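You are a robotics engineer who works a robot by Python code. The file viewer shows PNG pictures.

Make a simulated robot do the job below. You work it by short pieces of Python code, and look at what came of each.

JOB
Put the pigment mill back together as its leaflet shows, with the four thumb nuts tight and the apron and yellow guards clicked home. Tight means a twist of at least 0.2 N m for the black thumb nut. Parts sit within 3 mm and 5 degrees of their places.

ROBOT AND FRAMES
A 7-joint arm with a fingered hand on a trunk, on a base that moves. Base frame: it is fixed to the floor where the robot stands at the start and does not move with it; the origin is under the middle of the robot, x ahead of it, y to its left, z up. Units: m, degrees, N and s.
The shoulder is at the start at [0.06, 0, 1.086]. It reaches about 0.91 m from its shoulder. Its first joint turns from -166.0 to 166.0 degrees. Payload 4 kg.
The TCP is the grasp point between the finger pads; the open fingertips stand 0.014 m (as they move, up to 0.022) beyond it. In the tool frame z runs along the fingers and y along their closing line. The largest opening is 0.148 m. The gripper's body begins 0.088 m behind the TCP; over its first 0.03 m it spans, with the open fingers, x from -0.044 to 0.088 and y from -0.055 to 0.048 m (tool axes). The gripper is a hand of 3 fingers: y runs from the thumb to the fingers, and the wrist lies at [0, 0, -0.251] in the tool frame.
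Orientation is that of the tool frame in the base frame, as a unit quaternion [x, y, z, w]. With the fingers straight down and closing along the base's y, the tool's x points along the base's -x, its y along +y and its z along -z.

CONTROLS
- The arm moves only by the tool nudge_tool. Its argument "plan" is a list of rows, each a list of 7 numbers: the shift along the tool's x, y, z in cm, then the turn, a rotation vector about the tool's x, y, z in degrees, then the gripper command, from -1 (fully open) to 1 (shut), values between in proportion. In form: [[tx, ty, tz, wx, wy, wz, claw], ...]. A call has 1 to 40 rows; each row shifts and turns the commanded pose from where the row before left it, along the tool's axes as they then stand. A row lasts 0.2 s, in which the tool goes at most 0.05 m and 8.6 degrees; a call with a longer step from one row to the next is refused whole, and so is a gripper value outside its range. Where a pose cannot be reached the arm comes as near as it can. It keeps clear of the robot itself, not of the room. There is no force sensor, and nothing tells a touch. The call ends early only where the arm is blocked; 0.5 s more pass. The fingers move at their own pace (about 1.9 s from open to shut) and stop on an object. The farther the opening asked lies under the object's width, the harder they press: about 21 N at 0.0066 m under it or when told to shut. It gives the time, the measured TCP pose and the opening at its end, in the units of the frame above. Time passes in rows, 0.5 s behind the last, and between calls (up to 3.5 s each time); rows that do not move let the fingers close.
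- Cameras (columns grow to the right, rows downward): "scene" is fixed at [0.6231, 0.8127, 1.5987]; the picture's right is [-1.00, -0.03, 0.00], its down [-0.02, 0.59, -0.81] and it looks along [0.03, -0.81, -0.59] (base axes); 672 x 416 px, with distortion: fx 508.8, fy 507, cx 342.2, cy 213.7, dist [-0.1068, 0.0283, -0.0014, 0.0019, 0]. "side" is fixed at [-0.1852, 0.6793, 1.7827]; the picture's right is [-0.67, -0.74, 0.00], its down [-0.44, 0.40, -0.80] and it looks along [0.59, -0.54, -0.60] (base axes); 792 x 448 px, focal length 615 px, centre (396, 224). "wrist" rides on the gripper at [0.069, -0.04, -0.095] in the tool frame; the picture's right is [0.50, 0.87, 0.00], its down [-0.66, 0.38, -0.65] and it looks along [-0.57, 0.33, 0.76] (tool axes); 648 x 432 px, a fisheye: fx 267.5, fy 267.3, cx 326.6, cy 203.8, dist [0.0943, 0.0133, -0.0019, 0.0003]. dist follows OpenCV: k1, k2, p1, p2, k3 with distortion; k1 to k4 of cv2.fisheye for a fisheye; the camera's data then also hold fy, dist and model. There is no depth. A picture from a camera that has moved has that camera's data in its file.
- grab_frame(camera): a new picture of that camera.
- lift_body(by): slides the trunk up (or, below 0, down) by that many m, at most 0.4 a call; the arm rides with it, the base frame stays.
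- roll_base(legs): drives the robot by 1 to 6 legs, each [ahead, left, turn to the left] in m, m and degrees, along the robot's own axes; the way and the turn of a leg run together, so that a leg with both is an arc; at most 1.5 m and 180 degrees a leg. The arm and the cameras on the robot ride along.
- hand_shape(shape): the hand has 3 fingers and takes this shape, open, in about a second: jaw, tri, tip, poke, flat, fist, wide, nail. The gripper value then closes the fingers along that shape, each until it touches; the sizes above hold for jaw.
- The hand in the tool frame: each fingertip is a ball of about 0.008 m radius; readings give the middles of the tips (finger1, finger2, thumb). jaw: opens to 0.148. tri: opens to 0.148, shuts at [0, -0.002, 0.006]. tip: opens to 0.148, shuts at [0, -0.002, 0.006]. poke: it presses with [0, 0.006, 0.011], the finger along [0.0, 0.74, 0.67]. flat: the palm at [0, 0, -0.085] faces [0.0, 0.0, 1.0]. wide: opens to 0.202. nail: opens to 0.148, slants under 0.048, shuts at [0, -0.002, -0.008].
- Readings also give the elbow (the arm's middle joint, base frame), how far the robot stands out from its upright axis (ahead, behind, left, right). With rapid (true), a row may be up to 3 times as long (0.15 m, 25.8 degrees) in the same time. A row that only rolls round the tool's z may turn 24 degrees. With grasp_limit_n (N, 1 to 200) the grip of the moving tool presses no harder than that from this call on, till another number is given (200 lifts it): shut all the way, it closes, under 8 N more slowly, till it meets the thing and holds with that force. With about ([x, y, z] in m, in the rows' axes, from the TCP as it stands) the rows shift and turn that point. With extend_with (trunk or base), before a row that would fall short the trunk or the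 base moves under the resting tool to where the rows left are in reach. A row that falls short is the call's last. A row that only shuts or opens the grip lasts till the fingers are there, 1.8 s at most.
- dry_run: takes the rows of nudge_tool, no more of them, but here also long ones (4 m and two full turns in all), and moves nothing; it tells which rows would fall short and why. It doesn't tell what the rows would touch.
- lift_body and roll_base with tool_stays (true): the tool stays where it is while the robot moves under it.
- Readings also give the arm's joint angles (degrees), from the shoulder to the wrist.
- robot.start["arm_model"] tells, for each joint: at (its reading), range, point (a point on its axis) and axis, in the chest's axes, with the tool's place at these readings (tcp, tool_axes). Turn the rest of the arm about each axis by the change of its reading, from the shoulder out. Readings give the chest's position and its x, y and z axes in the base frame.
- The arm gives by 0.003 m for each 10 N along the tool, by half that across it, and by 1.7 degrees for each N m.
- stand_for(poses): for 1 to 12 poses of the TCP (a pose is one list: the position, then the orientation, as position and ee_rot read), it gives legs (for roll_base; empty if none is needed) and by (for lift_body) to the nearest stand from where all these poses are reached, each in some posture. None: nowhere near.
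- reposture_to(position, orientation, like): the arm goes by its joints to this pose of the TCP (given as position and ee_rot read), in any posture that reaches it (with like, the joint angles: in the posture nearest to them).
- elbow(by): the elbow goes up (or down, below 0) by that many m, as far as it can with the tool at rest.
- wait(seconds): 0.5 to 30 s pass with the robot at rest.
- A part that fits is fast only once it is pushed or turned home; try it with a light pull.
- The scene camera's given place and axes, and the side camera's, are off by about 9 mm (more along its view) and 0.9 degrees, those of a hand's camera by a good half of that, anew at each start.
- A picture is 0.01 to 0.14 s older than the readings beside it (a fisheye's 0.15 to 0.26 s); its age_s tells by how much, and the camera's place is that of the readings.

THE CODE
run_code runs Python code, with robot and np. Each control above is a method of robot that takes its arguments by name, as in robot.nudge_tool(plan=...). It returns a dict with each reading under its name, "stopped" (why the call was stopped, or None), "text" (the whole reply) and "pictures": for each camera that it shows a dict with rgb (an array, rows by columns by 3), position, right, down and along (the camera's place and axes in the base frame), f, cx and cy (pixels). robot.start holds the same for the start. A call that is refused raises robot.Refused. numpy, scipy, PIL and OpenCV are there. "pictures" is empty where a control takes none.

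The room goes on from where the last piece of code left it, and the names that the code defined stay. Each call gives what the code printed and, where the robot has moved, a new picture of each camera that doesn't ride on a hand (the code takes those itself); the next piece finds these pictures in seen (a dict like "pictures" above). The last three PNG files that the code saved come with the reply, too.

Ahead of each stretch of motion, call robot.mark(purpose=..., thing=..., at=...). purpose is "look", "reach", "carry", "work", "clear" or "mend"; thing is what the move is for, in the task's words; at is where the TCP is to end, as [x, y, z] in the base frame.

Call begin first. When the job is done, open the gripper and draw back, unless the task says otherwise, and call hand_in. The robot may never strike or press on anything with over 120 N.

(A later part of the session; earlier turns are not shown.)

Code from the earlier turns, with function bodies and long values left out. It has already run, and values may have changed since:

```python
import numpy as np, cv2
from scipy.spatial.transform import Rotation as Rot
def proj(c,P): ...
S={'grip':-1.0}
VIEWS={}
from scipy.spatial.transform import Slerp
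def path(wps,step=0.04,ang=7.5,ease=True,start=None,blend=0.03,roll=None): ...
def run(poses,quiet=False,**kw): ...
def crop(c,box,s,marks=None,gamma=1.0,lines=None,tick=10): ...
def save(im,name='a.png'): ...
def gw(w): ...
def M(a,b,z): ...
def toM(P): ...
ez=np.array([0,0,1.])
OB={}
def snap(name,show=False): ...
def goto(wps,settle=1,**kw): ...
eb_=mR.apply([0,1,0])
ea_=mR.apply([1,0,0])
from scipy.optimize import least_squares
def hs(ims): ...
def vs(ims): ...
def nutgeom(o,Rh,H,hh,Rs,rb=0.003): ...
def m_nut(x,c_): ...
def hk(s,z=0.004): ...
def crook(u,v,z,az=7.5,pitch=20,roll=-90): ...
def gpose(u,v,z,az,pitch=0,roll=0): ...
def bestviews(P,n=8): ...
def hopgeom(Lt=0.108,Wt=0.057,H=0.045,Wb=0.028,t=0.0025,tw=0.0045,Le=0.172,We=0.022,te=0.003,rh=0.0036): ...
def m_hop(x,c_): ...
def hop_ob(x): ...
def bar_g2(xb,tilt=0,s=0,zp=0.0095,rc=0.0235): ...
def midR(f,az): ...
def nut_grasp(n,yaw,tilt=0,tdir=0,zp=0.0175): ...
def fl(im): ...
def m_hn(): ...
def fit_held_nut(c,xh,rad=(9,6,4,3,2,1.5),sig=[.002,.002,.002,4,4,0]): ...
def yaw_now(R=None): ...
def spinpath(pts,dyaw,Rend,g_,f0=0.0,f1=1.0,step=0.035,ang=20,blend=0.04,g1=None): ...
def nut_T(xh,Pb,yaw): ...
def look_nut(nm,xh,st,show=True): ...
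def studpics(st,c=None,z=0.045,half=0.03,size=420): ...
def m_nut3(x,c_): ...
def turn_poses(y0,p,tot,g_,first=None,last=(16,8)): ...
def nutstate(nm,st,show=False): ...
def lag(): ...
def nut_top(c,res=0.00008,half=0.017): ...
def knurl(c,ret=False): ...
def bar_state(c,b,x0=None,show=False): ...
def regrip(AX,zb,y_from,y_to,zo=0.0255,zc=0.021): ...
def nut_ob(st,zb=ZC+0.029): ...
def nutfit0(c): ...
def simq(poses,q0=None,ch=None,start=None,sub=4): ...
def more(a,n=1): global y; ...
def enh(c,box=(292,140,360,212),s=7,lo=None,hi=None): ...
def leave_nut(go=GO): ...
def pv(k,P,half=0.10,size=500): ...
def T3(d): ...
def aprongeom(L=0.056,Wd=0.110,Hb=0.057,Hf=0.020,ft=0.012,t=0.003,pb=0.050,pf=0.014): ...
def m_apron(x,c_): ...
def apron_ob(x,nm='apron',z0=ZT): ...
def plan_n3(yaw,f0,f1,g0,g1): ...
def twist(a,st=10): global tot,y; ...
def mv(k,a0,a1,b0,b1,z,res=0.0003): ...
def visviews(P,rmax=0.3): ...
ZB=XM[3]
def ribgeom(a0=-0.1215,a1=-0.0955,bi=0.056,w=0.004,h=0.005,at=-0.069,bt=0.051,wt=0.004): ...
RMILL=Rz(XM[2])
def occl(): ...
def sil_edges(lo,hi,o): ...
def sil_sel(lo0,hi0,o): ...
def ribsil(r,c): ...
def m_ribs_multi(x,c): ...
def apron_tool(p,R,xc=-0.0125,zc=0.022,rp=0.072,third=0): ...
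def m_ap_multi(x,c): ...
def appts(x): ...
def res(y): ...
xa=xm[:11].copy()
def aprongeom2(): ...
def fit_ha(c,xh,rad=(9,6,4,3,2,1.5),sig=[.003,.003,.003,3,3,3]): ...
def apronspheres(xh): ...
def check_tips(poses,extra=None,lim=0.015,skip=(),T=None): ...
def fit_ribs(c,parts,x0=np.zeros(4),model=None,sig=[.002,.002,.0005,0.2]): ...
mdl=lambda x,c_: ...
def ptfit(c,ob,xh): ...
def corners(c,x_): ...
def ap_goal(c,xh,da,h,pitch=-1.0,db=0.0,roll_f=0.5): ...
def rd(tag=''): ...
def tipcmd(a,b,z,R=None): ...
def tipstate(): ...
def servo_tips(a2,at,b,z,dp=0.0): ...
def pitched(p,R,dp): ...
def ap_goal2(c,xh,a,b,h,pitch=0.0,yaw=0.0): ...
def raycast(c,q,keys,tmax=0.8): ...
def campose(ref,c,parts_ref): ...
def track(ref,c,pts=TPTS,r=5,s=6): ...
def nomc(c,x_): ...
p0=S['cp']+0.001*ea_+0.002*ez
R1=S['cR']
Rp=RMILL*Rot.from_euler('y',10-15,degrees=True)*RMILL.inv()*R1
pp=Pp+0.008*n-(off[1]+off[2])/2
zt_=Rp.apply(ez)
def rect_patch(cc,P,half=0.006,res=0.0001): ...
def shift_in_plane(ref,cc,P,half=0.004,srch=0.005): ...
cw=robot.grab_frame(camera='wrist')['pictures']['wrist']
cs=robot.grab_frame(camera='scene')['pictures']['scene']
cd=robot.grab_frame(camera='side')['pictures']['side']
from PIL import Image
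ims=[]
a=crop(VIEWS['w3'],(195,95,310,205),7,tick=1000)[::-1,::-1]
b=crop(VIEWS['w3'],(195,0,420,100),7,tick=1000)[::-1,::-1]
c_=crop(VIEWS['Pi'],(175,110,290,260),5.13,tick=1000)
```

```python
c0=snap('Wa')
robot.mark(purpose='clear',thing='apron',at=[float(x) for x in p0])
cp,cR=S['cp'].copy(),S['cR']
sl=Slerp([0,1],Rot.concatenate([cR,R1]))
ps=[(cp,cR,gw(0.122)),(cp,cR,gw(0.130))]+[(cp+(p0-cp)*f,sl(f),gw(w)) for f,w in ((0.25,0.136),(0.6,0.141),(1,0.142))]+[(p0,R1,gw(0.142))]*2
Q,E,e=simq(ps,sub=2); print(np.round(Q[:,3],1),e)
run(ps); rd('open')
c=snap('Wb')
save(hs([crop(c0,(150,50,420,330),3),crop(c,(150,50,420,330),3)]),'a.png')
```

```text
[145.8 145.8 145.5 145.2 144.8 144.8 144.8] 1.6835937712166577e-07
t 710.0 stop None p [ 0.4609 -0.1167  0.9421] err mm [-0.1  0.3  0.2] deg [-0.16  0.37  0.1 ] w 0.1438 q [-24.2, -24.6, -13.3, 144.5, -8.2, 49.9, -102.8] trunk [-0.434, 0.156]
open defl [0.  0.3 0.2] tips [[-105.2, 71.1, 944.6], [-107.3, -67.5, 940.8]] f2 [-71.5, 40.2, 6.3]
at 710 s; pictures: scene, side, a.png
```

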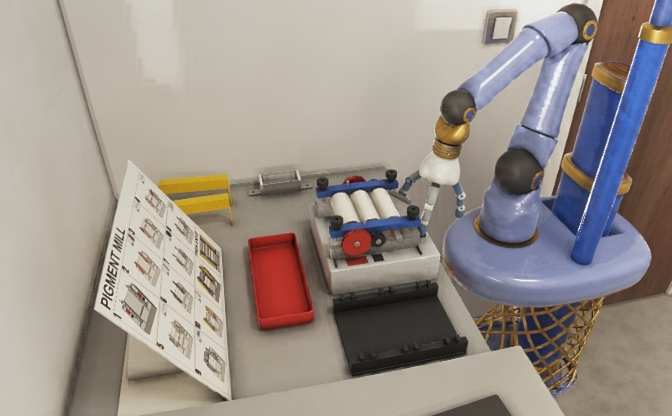

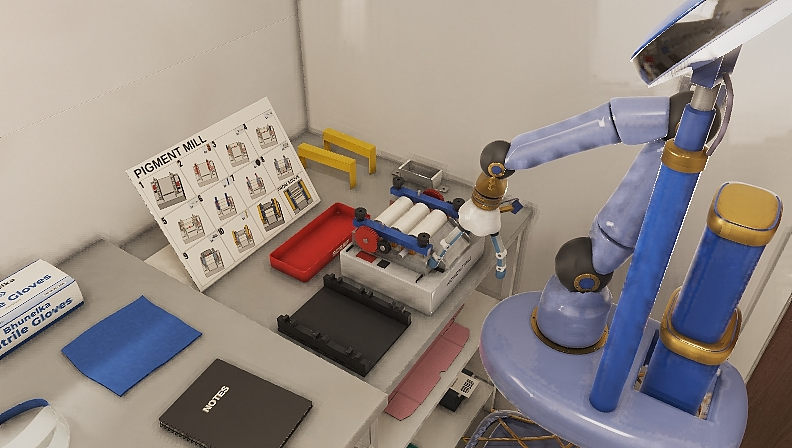

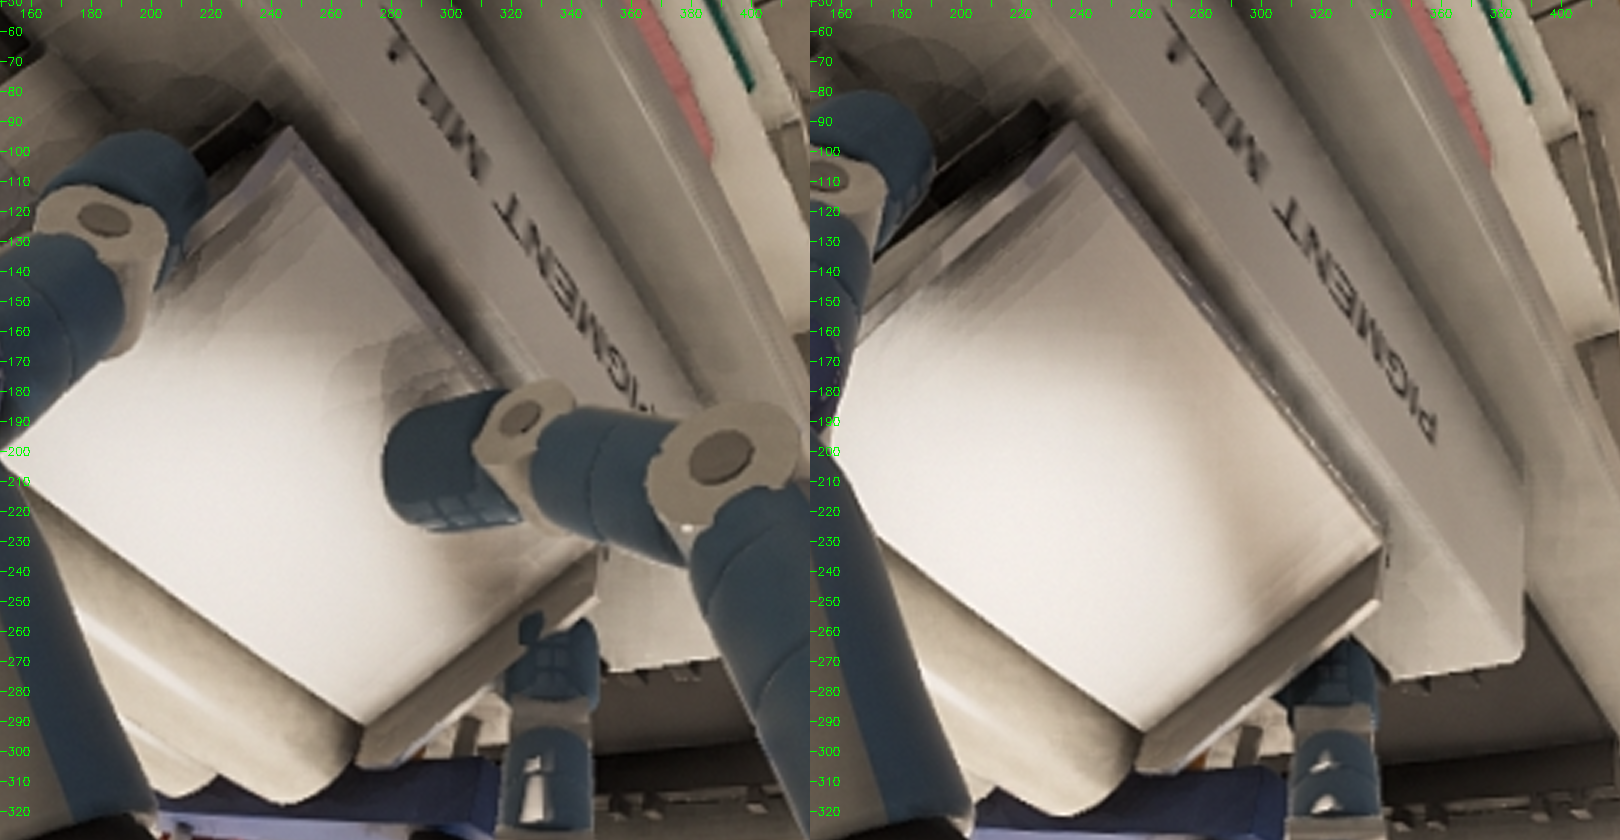

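```python
for k,cc in VIEWS.items():
    d=np.linalg.norm(cc['position']-c['position'])
    if d<0.006: print(k,round(d*1000,1),np.round(np.degrees((cc['Rt']*c['Rt'].inv()).magnitude()),2))
```

```text
Ti 5.8 5.0
Tj 5.8 3.76
Tv 5.3 6.01
Uq 2.7 0.18
Ur 0.7 0.22
Us0 0.8 0.21
Us 3.9 0.2
Ut0 0.3 0.21
Uu0 2.4 0.49
Uu 2.3 0.41
Uv 2.1 0.2
Va 1.6 0.41
Vb 1.2 0.56
Vc 2.1 0.52
Vd 3.1 0.47
Vh 4.8 2.45
Vi 2.0 2.52
Wa 2.0 2.52
Wb 0.0 0.0
at 710 s; pictures: none, as the robot has not moved
```

```python
pts=[(237,91),(340,231),(260,294),(259,305),(338,250),(226,84),(386,268),(345,276),(356,197),(270,68),(237,320)]
for k in ('Ur','Us0','Ut0','Va','Vb'):
    print(k,track(c,VIEWS[k],pts))
save(vs([hs([crop(VIEWS[k],(150,50,420,330),2.3) for k in ks]) for ks in (('Wb','Ur','Us0'),('Ut0','Va','Vb'))]),'a.png')
```

```text
Ur [(-0.8, -2.2), (0.4, -3.4), (1.0, -3.0), (1.2, -3.2), (0.6, -3.6), (0.0, -1.4), (0.4, -1.6), (0.8, -1.4), (0.2, -1.6), (-0.2, -1.2), (-0.2, -1.2)]
Us0 [(-1.0, -1.4), (0.0, -3.0), (0.6, -3.0), (1.0, -3.4), (0.2, -3.2), (-0.4, -1.2), (0.0, -1.2), (0.6, -1.2), (0.0, -1.4), (-0.6, -1.0), (0.4, -1.0)]
Ut0 [(-0.8, -0.8), (0.0, -2.4), (0.8, -2.2), (1.0, -2.0), (0.2, -2.6), (-0.4, -0.2), (0.4, -1.0), (0.4, -0.8), (0.0, -0.6), (-0.4, -0.2), (0.2, -0.4)]
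Va [(-1.4, -2.2), (1.0, -3.4), (1.6, -2.8), (1.8, -3.0), (1.2, -3.6), (0.0, -1.6), (0.6, -1.2), (0.8, -1.2), (0.6, -1.6), (0.0, -1.6), (0.4, -1.0)]
Vb [(2.2, 1.2), (3.2, -0.4), (3.6, 0.0), (4.4, -0.2), (3.6, -0.4), (1.6, 2.0), (2.6, 0.2), (2.6, 0.4), (2.2, 0.8), (1.4, 1.2), (2.8, 1.2)]
at 710 s; pictures: a.png
```

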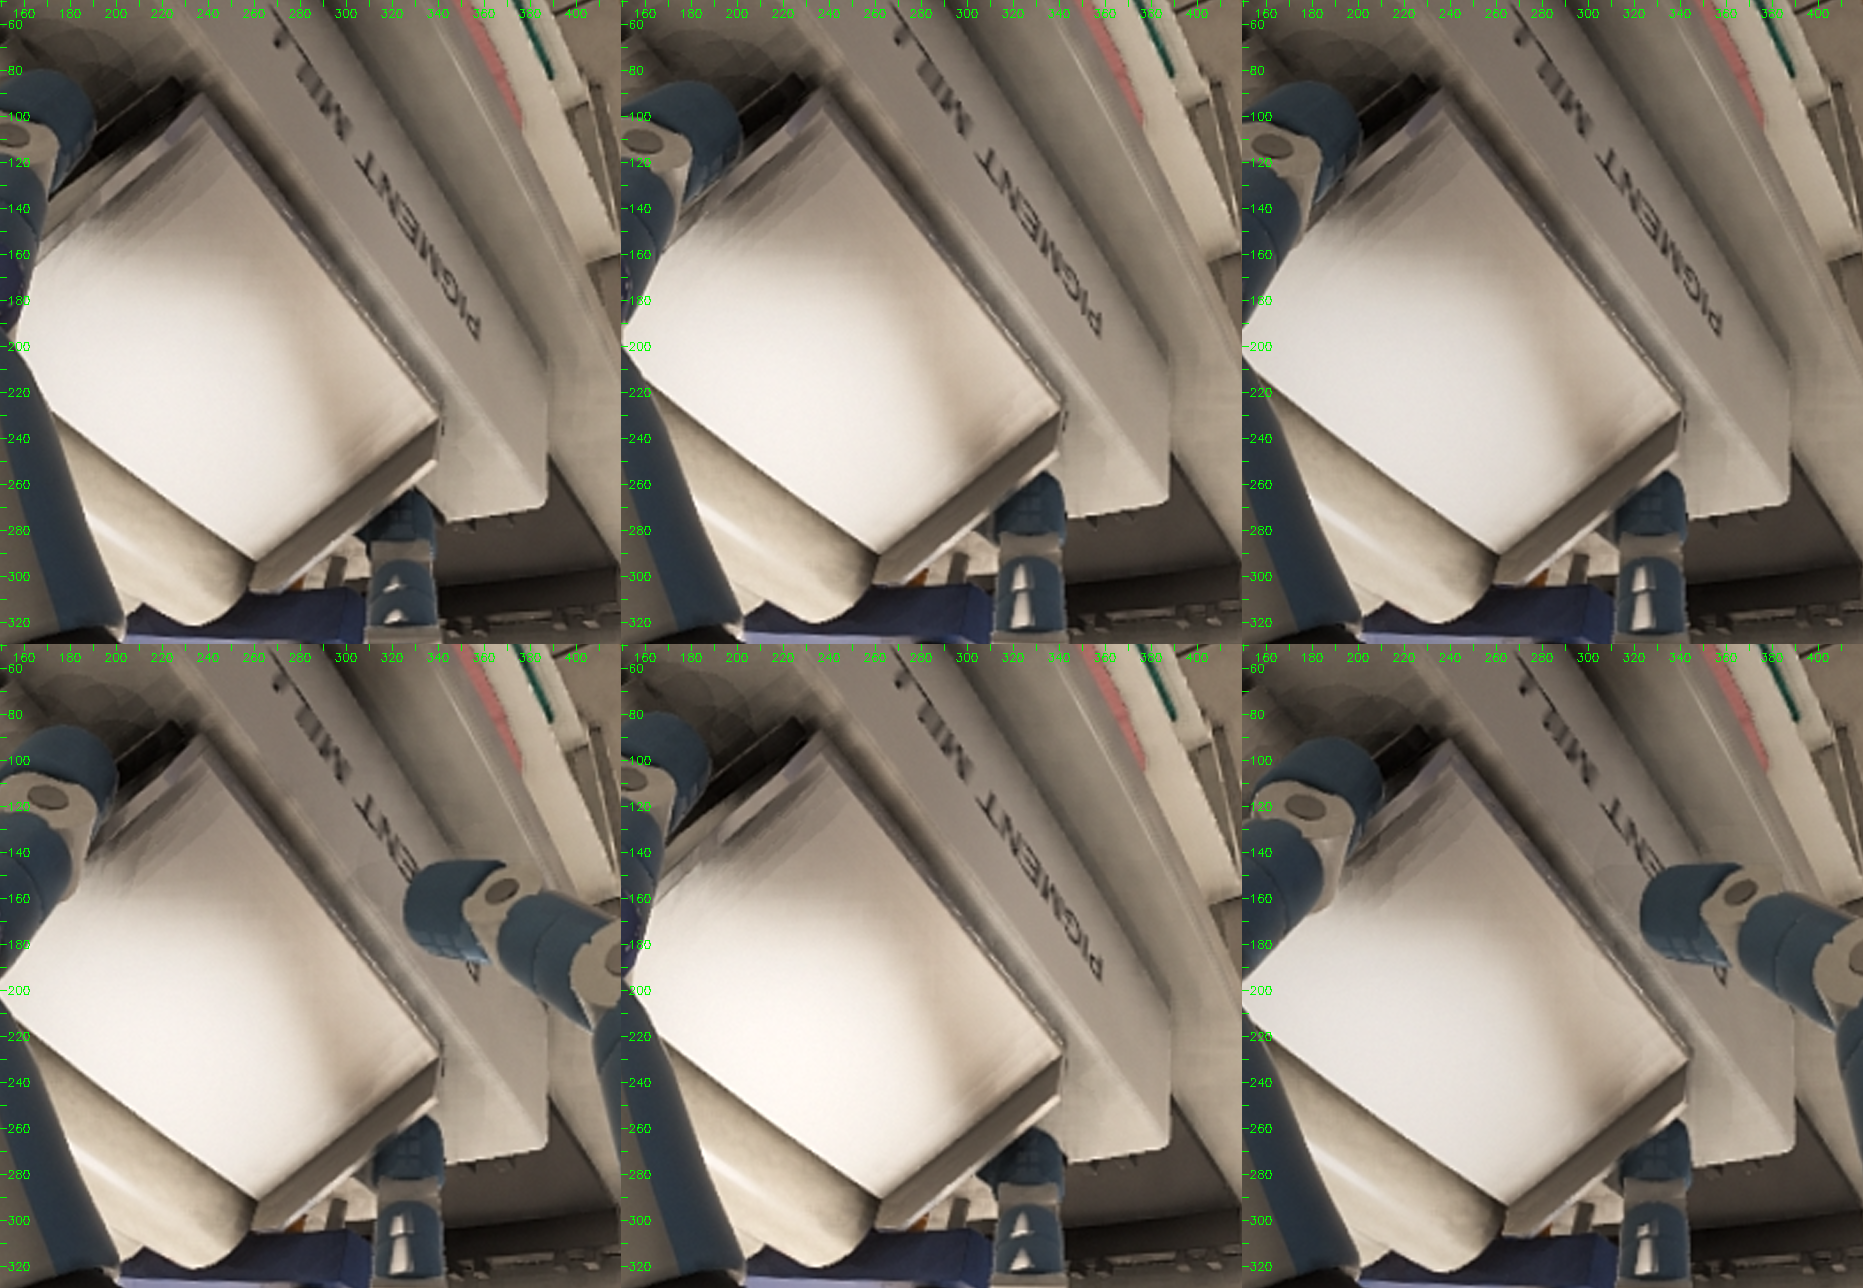

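```python
d=appts(xa); print(xa)
org=M(-0.0973,0.0005,ZB)
names=['npf','fpf','fpb','ftb_i','ftf_i']
P5=np.array([org+RMILL.apply(d[k]) for k in names]); q5=proj(c,P5); print(np.round(q5,1))
for nm,e in (('a',ea_),('b',eb_),('z',ez)):
    print(nm,np.round(proj(c,P5+e*0.001)-q5,2).tolist())
ref=VIEWS['Ur']
dq=-(np.array([(-0.8, -2.2), (0.4, -3.4), (1.0, -3.0), (1.2, -3.2), (0.6, -3.6)])-np.array([(0,-1.3),(0.4,-1.5),(0.1,-1.3),(0.1,-1.3),(0.4,-1.5)]))
def res(y):
    Rr=RMILL*Rot.from_rotvec(y[3:],degrees=True)
    P=np.array([org+RMILL.apply(y[:3]*1e-3)+Rr.apply(d[k]) for k in names]); return np.r_[((proj(c,P)-q5)-dq).ravel()/0.2,y[:3]/2,y[3:]/1]
so=least_squares(res,np.zeros(6)); print(np.round(so.x,2),np.round(np.sqrt(np.diag(np.linalg.inv(so.jac.T@so.jac))),2),np.round(so.fun,1))
```

```text
[  0.496   -0.4578 -47.1742   0.0559   0.1079   0.057    0.0215   0.0102   0.0026   0.0479   0.0085]
[[234.5 100.1]
 [339.1 229.8]
 [260.8 291.7]
 [257.2 303.8]
 [336.9 246. ]]
a [[-1.45, 0.97], [-1.32, 0.32], [-1.04, 0.1], [-1.06, 0.06], [-1.38, 0.29]]
b [[1.33, 1.67], [0.71, 0.87], [0.94, 0.64], [0.98, 0.62], [0.75, 0.85]]
z [[-0.85, 0.94], [-0.16, 1.19], [-0.39, 1.31], [-0.41, 1.37], [-0.18, 1.3]]
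[-0.31  0.16  1.22  0.22 -0.06 -0.5 ] [0.41 0.39 0.52 0.52 0.17 0.35] [-0.1 -0.3 -0.7  0.6 -0.   0.2  0.7 -0.5  0.1  0.1 -0.2  0.1  0.6  0.2 -0.1 -0.5]
at 710 s; pictures: none, as the robot has not moved
```

```python
up=p0+ez*0.046
hov=pp+ez*0.022
ps=path([(p0+ez*0.03-ea_*0.002,R1,gw(0.142)),(up-ea_*0.002,R1,gw(0.135))],step=0.02)
check_tips(ps,lim=0.012)
ps2=path([(hov+ez*0.004,Rp,1.0)],start=ps[-1],step=0.006)
ps2=[(p,R,1.0) for p,R,g in ps2]
Q,E,e=simq(ps+ps2,sub=2); print(np.round(Q[:,3],1),e,E[:,1].min())
print(toM(np.array([p for p,R,g in ps+ps2])))
print(OB.keys())
```

```text
clearance mm {'cheekL': (1.6, 0), 'cheekR': (3.9, 0), 'barLs': (3.4, 2), 'barRs': (5.7, 2), 'NFR': (8.4, 3), 'NFL': (6.2, 3), 'apronSF0-1': (7.2, 0), 'apronSF01': (11.7, 0), 'apronSP1': (7.9, 0), 'apronSF1-1': (4.2, 0), 'apronSF11': (7.3, 0), 'apronSP2': (5.3, 0), 'apronSF2-1': (3.9, 0), 'apronSF21': (6.0, 0), 'apronSP3': (8.7, 0), 'apronSF3-1': (8.7, 0), 'apronSF31': (9.3, 0)}
[143.9 141.9 139.7 138.6 138.5 138.2 137.9 137.6 137.3 137.  136.7 136.4 136.2] 2.7927909357643995e-07 -0.32454468139865233
[[-0.1479  0.0002  0.9495]
 [-0.1489  0.0002  0.9649]
 [-0.1494  0.0002  0.9802]
 [-0.1494  0.0002  0.9879]
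 [-0.1466  0.0002  0.9879]
 [-0.1409  0.0001  0.9879]
 [-0.1352  0.0001  0.988 ]
 [-0.1296  0.0001  0.988 ]
 [-0.1239  0.      0.988 ]
 [-0.1182 -0.      0.9881]
 [-0.1126 -0.0001  0.9881]
 [-0.1069 -0.0001  0.9882]
 [-0.1041 -0.0001  0.9882]]
dict_keys(['table', 'wallR', 'wallB', 'bench', 'trayN', 'trayF', 'trayL', 'trayR', 'base', 'cheekL', 'studFL', 'studNL', 'cheekR', 'studFR', 'studNR', 'seat-11', 'leaf', 'seat-1-1', 'seat1-1', 'seat0-1', 'seat11', 'seat01', 'cradle', 'seatR0', 'seatR0_s', 'seatR0_g1', 'seatR1', 'seatR1_s', 'seatR1_g-1', 'seatR1_g1', 'seatR2', 'seatR2_s', 'seatR2_g-1', 'barLs', 'pinL', 'plate', 'gusset', 'guard2', 'guard2_a', 'guard2_b', 'guard1', 'guard1_a', 'guard1_b', 'hop0', 'hop1', 'hop2', 'hop3', 'hopear', 'barRs', 'pinR', 'NRR', 'NFR', 'NRL', 'NFL', 'rib0', 'rib1', 'rib2', 'apronSP0', 'apronSF0-1', 'apronSF01', 'apronSP1', 'apronSF1-1', 'apronSF11', 'apronSP2', 'apronSF2-1', 'apronSF21', 'apronSP3', 'apronSF3-1', 'apronSF31', 'apronSP4', 'apronSF4-1', 'apronSF41', 'apronSP5', 'apronSF5-1', 'apronSF51'])
at 710 s; pictures: none, as the robot has not moved
```

```python
robot.mark(purpose='reach',thing='apron',at=[float(x) for x in hov])
top=ps[-1][0]
pa=ps+[(top+ea_*0.001*i,R1,1.0) for i in range(1,5)]
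run(pa,grasp_limit_n=200); rd('up')
if S['r']['width']<0.09:
    pb_=[(p,R,1.0) for p,R,g in path([(hov+ez*0.004,Rp,1.0),(hov,Rp,1.0)],step=0.012,blend=0.006)]
    run(pb_+[pb_[-1]]); rd('hover')
    c=snap('Wc'); save(crop(c,(100,20,500,380),3),'a.png')
```

```text
t 712.1 stop None p [ 0.4629 -0.1153  0.987 ] err mm [ 0.   1.2 -0.9] deg [-0.16  0.37  0.1 ] w 0.1142 q [-24.4, -27.4, -12.3, 137.8, -7.7, 59.4, -102.7] trunk [-0.434, 0.156]
up defl [ 0.3  1.2 -0.9] tips [[-111.3, 59.3, 987.4], [-112.2, -55.8, 985.6]] f2 [-57.7, 33.5, 6.6]
at 712 s; pictures: scene, side
```

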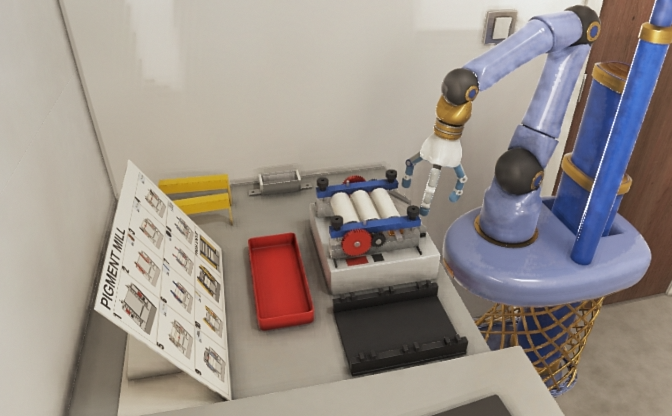

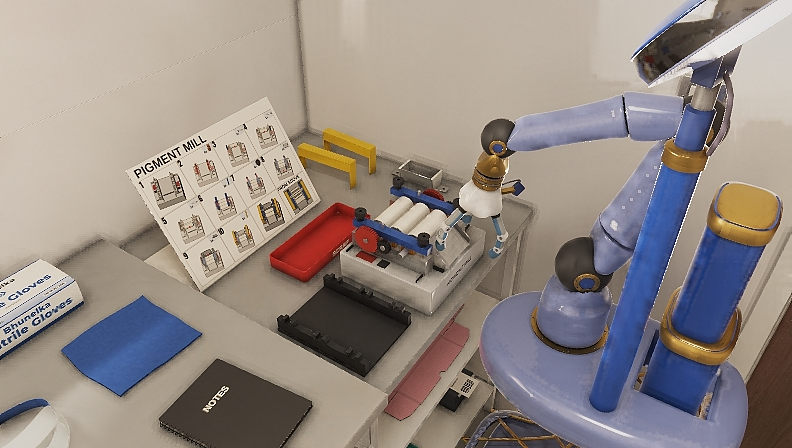

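```python
c=snap('Wc0'); print(S['r']['t'],S['r']['width'],S['r']['fingertips'])
if S['r']['width']<0.06:
    pb_=[(p,R,1.0) for p,R,g in path([(hov+ez*0.004,Rp,1.0),(hov,Rp,1.0)],step=0.012,blend=0.006)]
    run(pb_+[pb_[-1]]); rd('hover')
    c=snap('Wc')
save(crop(c,(100,20,500,380),3),'a.png')
```

```text
712.1 0.1142 [[0.0526, 0.0309, 0.0064], [-0.0577, 0.0335, 0.0066], [0.0006, -0.0657, 0.0057]]
at 714 s; pictures: a.png
```

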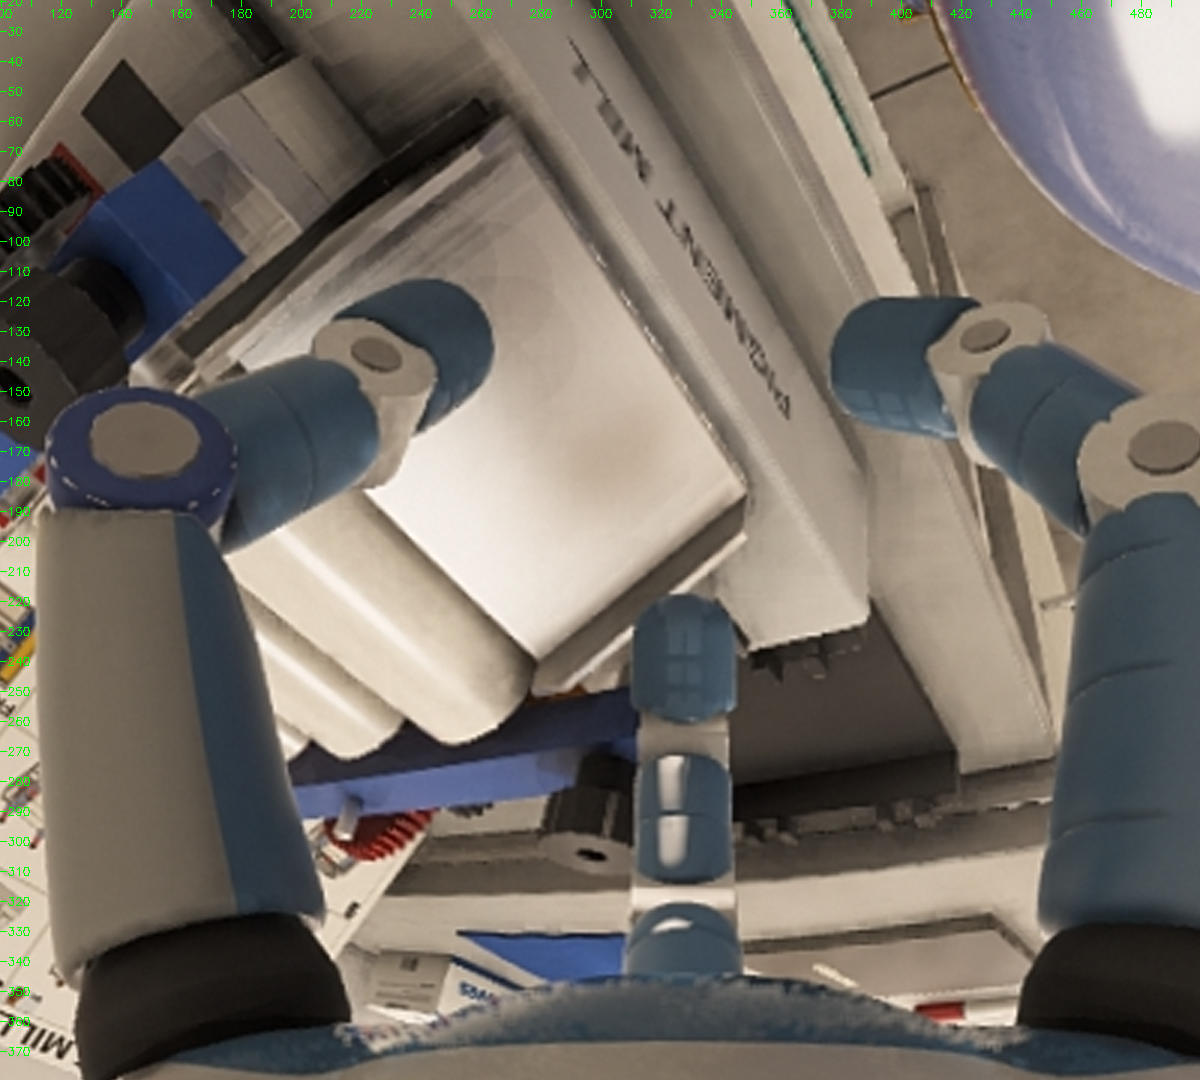

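```python
pb_=[(p,R,1.0) for p,R,g in path([(hov+ez*0.004,Rp,1.0),(hov,Rp,1.0)],step=0.007,blend=0.006)]
run(pb_+[pb_[-1]]*2); rd('hover'); print(S['r']['fingertips'])
c=snap('Wc')
save(crop(c,(100,20,500,380),3),'a.png')
```

```text
t 717.9 stop None p [ 0.5034 -0.1046  0.9839] err mm [ 0.5  1.6 -0.3] deg [-0.04  0.54  0.17] w 0.0001 q [-24.4, -23.1, -14.0, 136.4, -8.8, 51.6, -103.8] trunk [-0.434, 0.156]
hover defl [ 0.9  1.4 -0.3] tips [[-98.1, 7.0, 979.5], [-99.0, -3.8, 979.6]] f2 [-6.1, 3.0, 5.7]
[[0.0041, 0.0036, 0.0057], [-0.0061, 0.003, 0.0057], [0.0, -0.006, 0.0051]]
at 718 s; pictures: scene, side, a.png
```

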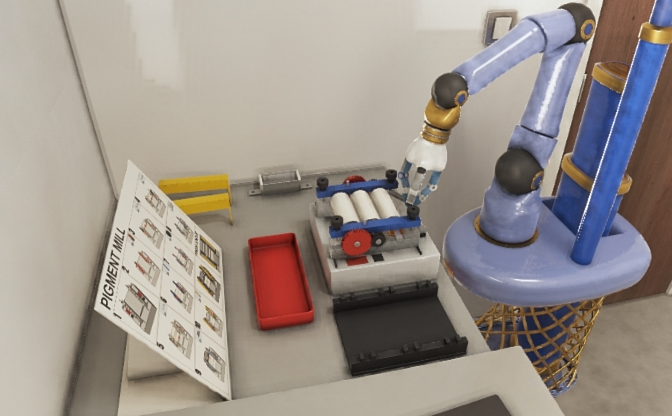

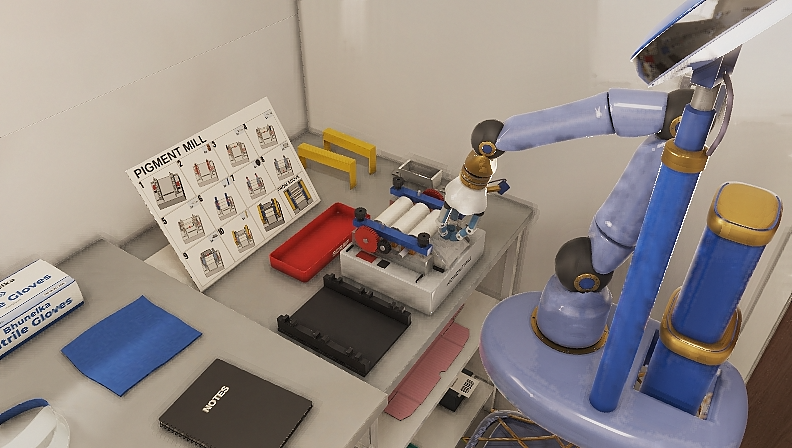

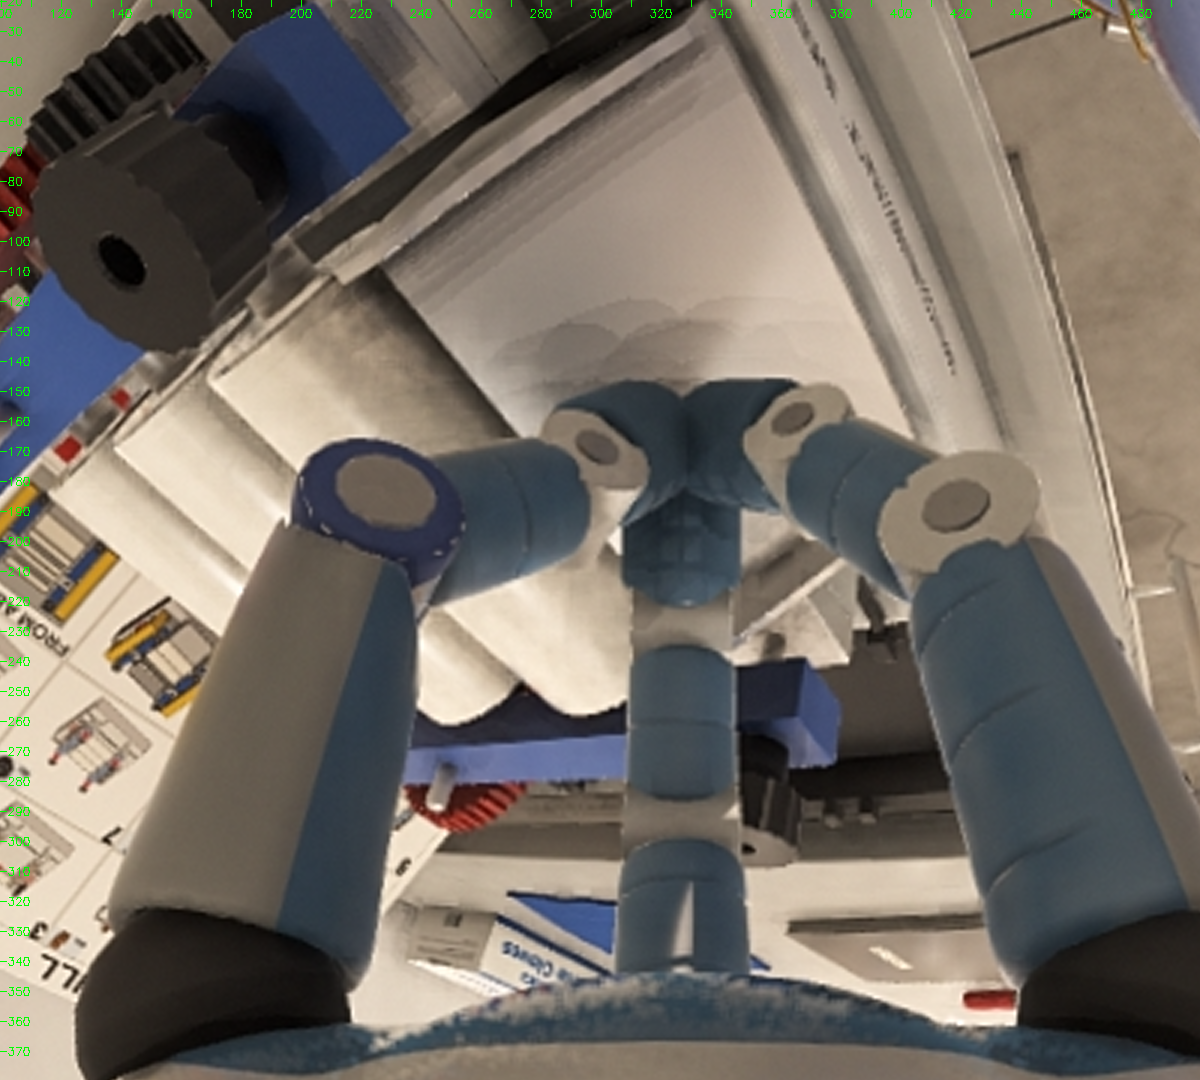

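```python
dn=zt_*0.5-ez*0.5; dn/=np.linalg.norm(dn)
robot.mark(purpose='work',thing='apron',at=[float(x) for x in pp+dn*0.003])
goto([(pp+ez*0.004,Rp,1.0)],step=0.008,settle=1); rd('pre'); cpre=snap('Wd')
res_=[]
for k,dd in (('We',0.005),('Wf',0.011),('Wg',0.016)):
    goto([(pp+dn*dd,Rp,1.0)],step=0.004,settle=1,quiet=True); rd(k); print('   along',round((S['cp']-S['p'])@zt_*1000,1),'tcp',np.round(toM(S['p'])*1000,1)); snap(k)
    if S['r']['stopped']: break
goto([(pp+ez*0.004,Rp,1.0)],step=0.008,settle=1); rd('post'); cpost=snap('Wh')
save(vs([hs([crop(VIEWS[k],(150,10,450,330),2.1) for k in ks]) for ks in (('Wd','We','Wf'),('Wg','Wh'))]),'a.png')
```

```text
t 719.0 stop None p [ 0.504  -0.1047  0.9662] err mm [1.1 1.5 0. ] deg [-0.04  0.54  0.17] w 0.0001 q [-24.4, -21.8, -14.4, 138.8, -9.0, 47.8, -103.8] trunk [-0.434, 0.156]
pre defl [1.4 1.1 0. ] tips [[-97.6, 6.8, 961.8], [-98.4, -4.1, 961.9]] f2 [-6.1, 3.0, 5.7]
We defl [-0.6  1.3  4.2] tips [[-99.0, 6.9, 957.0], [-100.4, -3.4, 956.4]] f2 [-6.1, 3.0, 5.7]
   along 4.2 tcp [-104.1    1.2  961.4]
Wf defl [-0.5  0.1  9.3] tips [[-98.0, 5.9, 956.3], [-99.4, -4.5, 955.6]] f2 [-6.1, 3.0, 5.7]
   along 9.1 tcp [-103.1    0.1  960.6]
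Wg defl [-1.7 -0.2 13.9] tips [[-98.8, 6.3, 956.6], [-100.3, -5.2, 956.7]] f2 [-6.4, 3.7, 5.0]
   along 13.9 tcp [-103.7   -0.2  960.2]
t 723.1 stop None p [ 0.5022 -0.1047  0.9662] err mm [-0.7  1.5  0. ] deg [-0.19  0.35  0.04] w 0.0001 q [-24.3, -22.0, -14.0, 138.9, -9.3, 48.0, -103.3] trunk [-0.434, 0.156]
post defl [-0.3  1.6  0. ] tips [[-99.4, 7.2, 963.1], [-99.4, -3.8, 962.0]] f2 [-6.3, 2.9, 4.4]
at 723 s; pictures: scene, side, a.png
```

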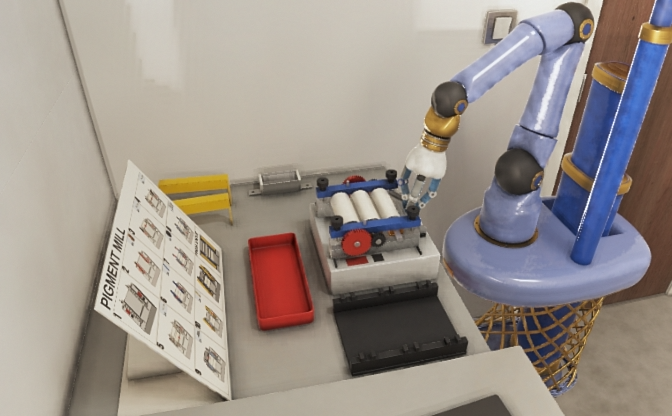

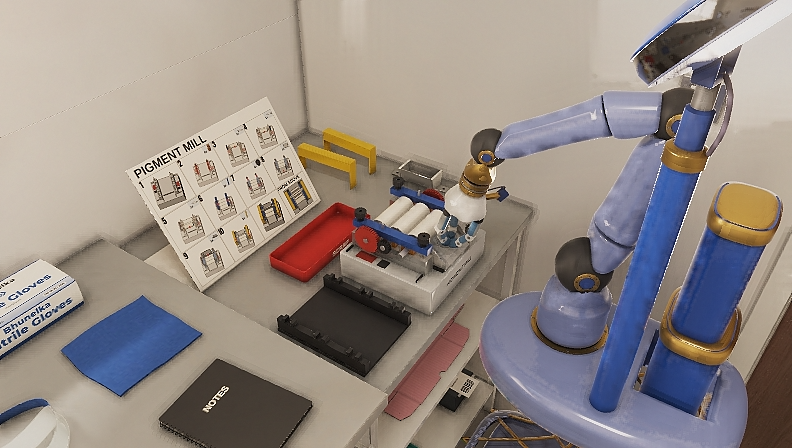

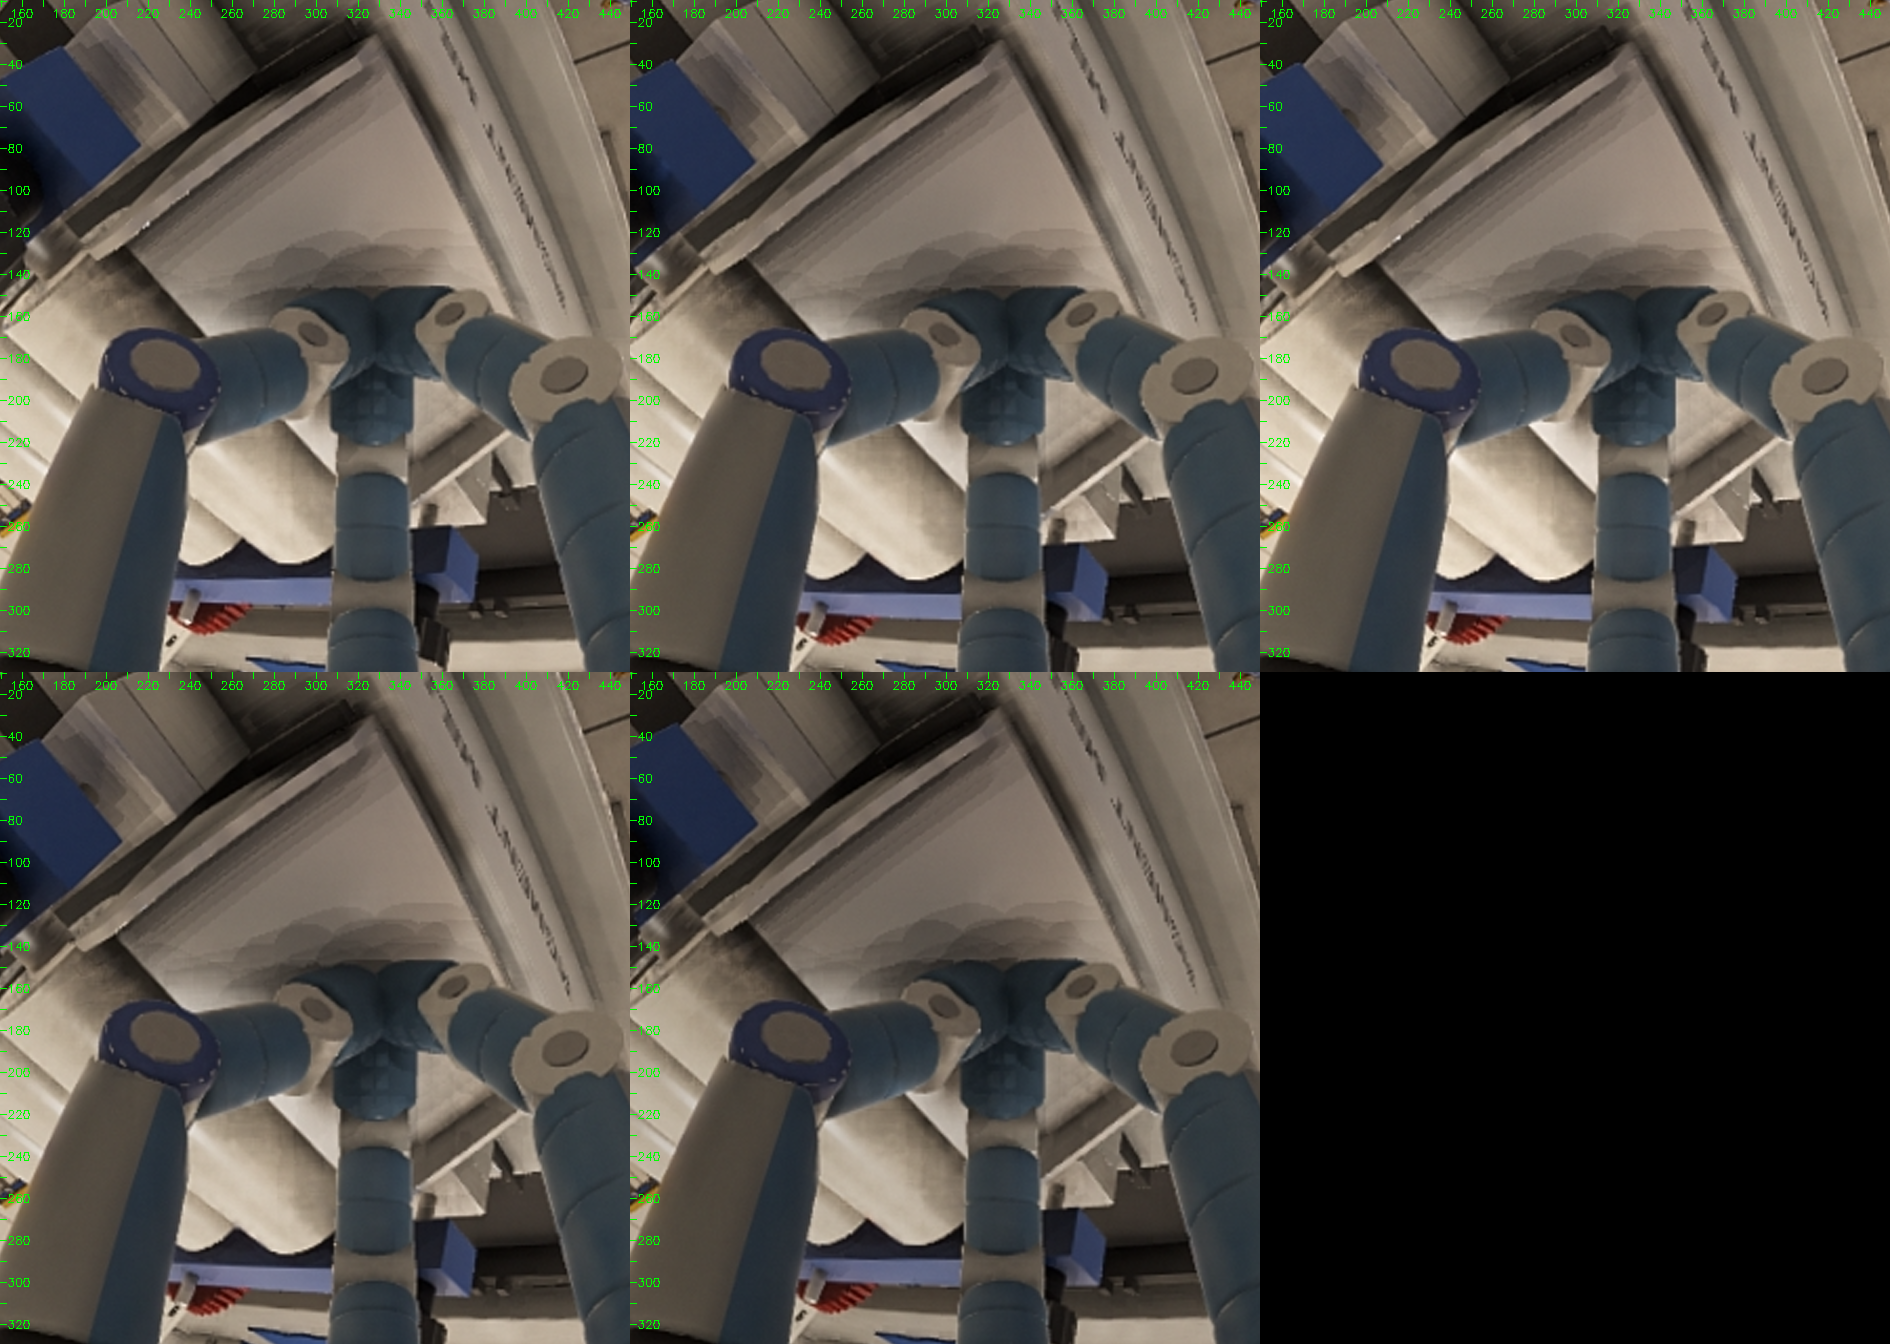

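```python
c=snap('Wi')
apts=[(194,133),(186,122),(211,128),(327,29),(332,35),(352,249),(386,222)]
fpts=[(216,79),(238,70),(271,45),(312,18),(181,32),(376,261),(381,259),(363,273),(368,40),(384,78),(418,152),(181,110)]
for k in ('We','Wf','Wg','Wi'):
    print(k,track(cpre,VIEWS[k],apts,s=12),'\n   ',track(cpre,VIEWS[k],fpts,s=12))
save(vs([hs([crop(VIEWS[k],(160,90,240,160),8) for k in ('Wd','We','Wi')]),hs([crop(VIEWS[k],(285,5,365,75),8) for k in ('Wd','We','Wi')]),hs([crop(VIEWS[k],(335,210,415,280),8) for k in ('Wd','We','Wi')])]),'a.png')
```

```text
We [(-5.0, 7.0), (-5.2, 6.6), (-4.6, 6.2), (-2.2, 2.8), (-2.2, 3.0), (-0.8, 6.8), (0.0, 6.0)] 
    [(-7.2, 8.0), (-6.0, 6.8), (-3.6, 4.2), (-2.2, 3.2), (-8.8, 6.6), (-0.4, 7.2), (-0.4, 7.2), (-1.2, 10.8), (0.0, 3.2), (0.2, 3.8), (1.2, 6.0), (-4.8, 6.8)]
Wf [(-5.8, 8.2), (-5.4, 7.2), (-5.2, 7.2), (-2.0, 3.2), (-2.4, 2.8), (-1.2, 7.8), (0.2, 6.8)] 
    [(-8.2, 9.4), (-6.4, 7.8), (-3.6, 4.8), (-2.2, 3.8), (-10.0, 8.0), (-0.8, 8.0), (-0.6, 8.0), (-1.2, 8.4), (0.6, 3.6), (1.2, 5.4), (1.4, 5.6), (-5.4, 8.0)]
Wg [(-5.8, 9.6), (-5.4, 8.0), (-5.0, 8.8), (-1.8, 4.2), (-1.8, 4.0), (-0.8, 8.6), (0.8, 7.8)] 
    [(-8.8, 11.4), (-6.8, 9.4), (-3.6, 5.2), (-1.8, 4.6), (-11.0, 10.0), (-0.6, 9.0), (-0.4, 9.0), (-1.2, 8.6), (1.4, 4.0), (2.2, 6.2), (2.4, 6.6), (-5.2, 9.6)]
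Wi [(-3.8, 2.0), (-4.2, 3.2), (-3.8, 1.6), (-3.0, 0.6), (-2.8, 0.4), (-1.6, 3.4), (-1.0, 2.6)] 
    [(-6.0, 3.4), (-5.0, 3.0), (-3.8, 1.8), (-2.6, 1.0), (-6.4, 2.8), (-1.2, 4.4), (-1.2, 4.2), (-1.2, 2.0), (-1.0, 1.2), (-0.8, 1.6), (0.2, 3.4), (-4.8, 2.6)]
at 723 s; pictures: a.png
```

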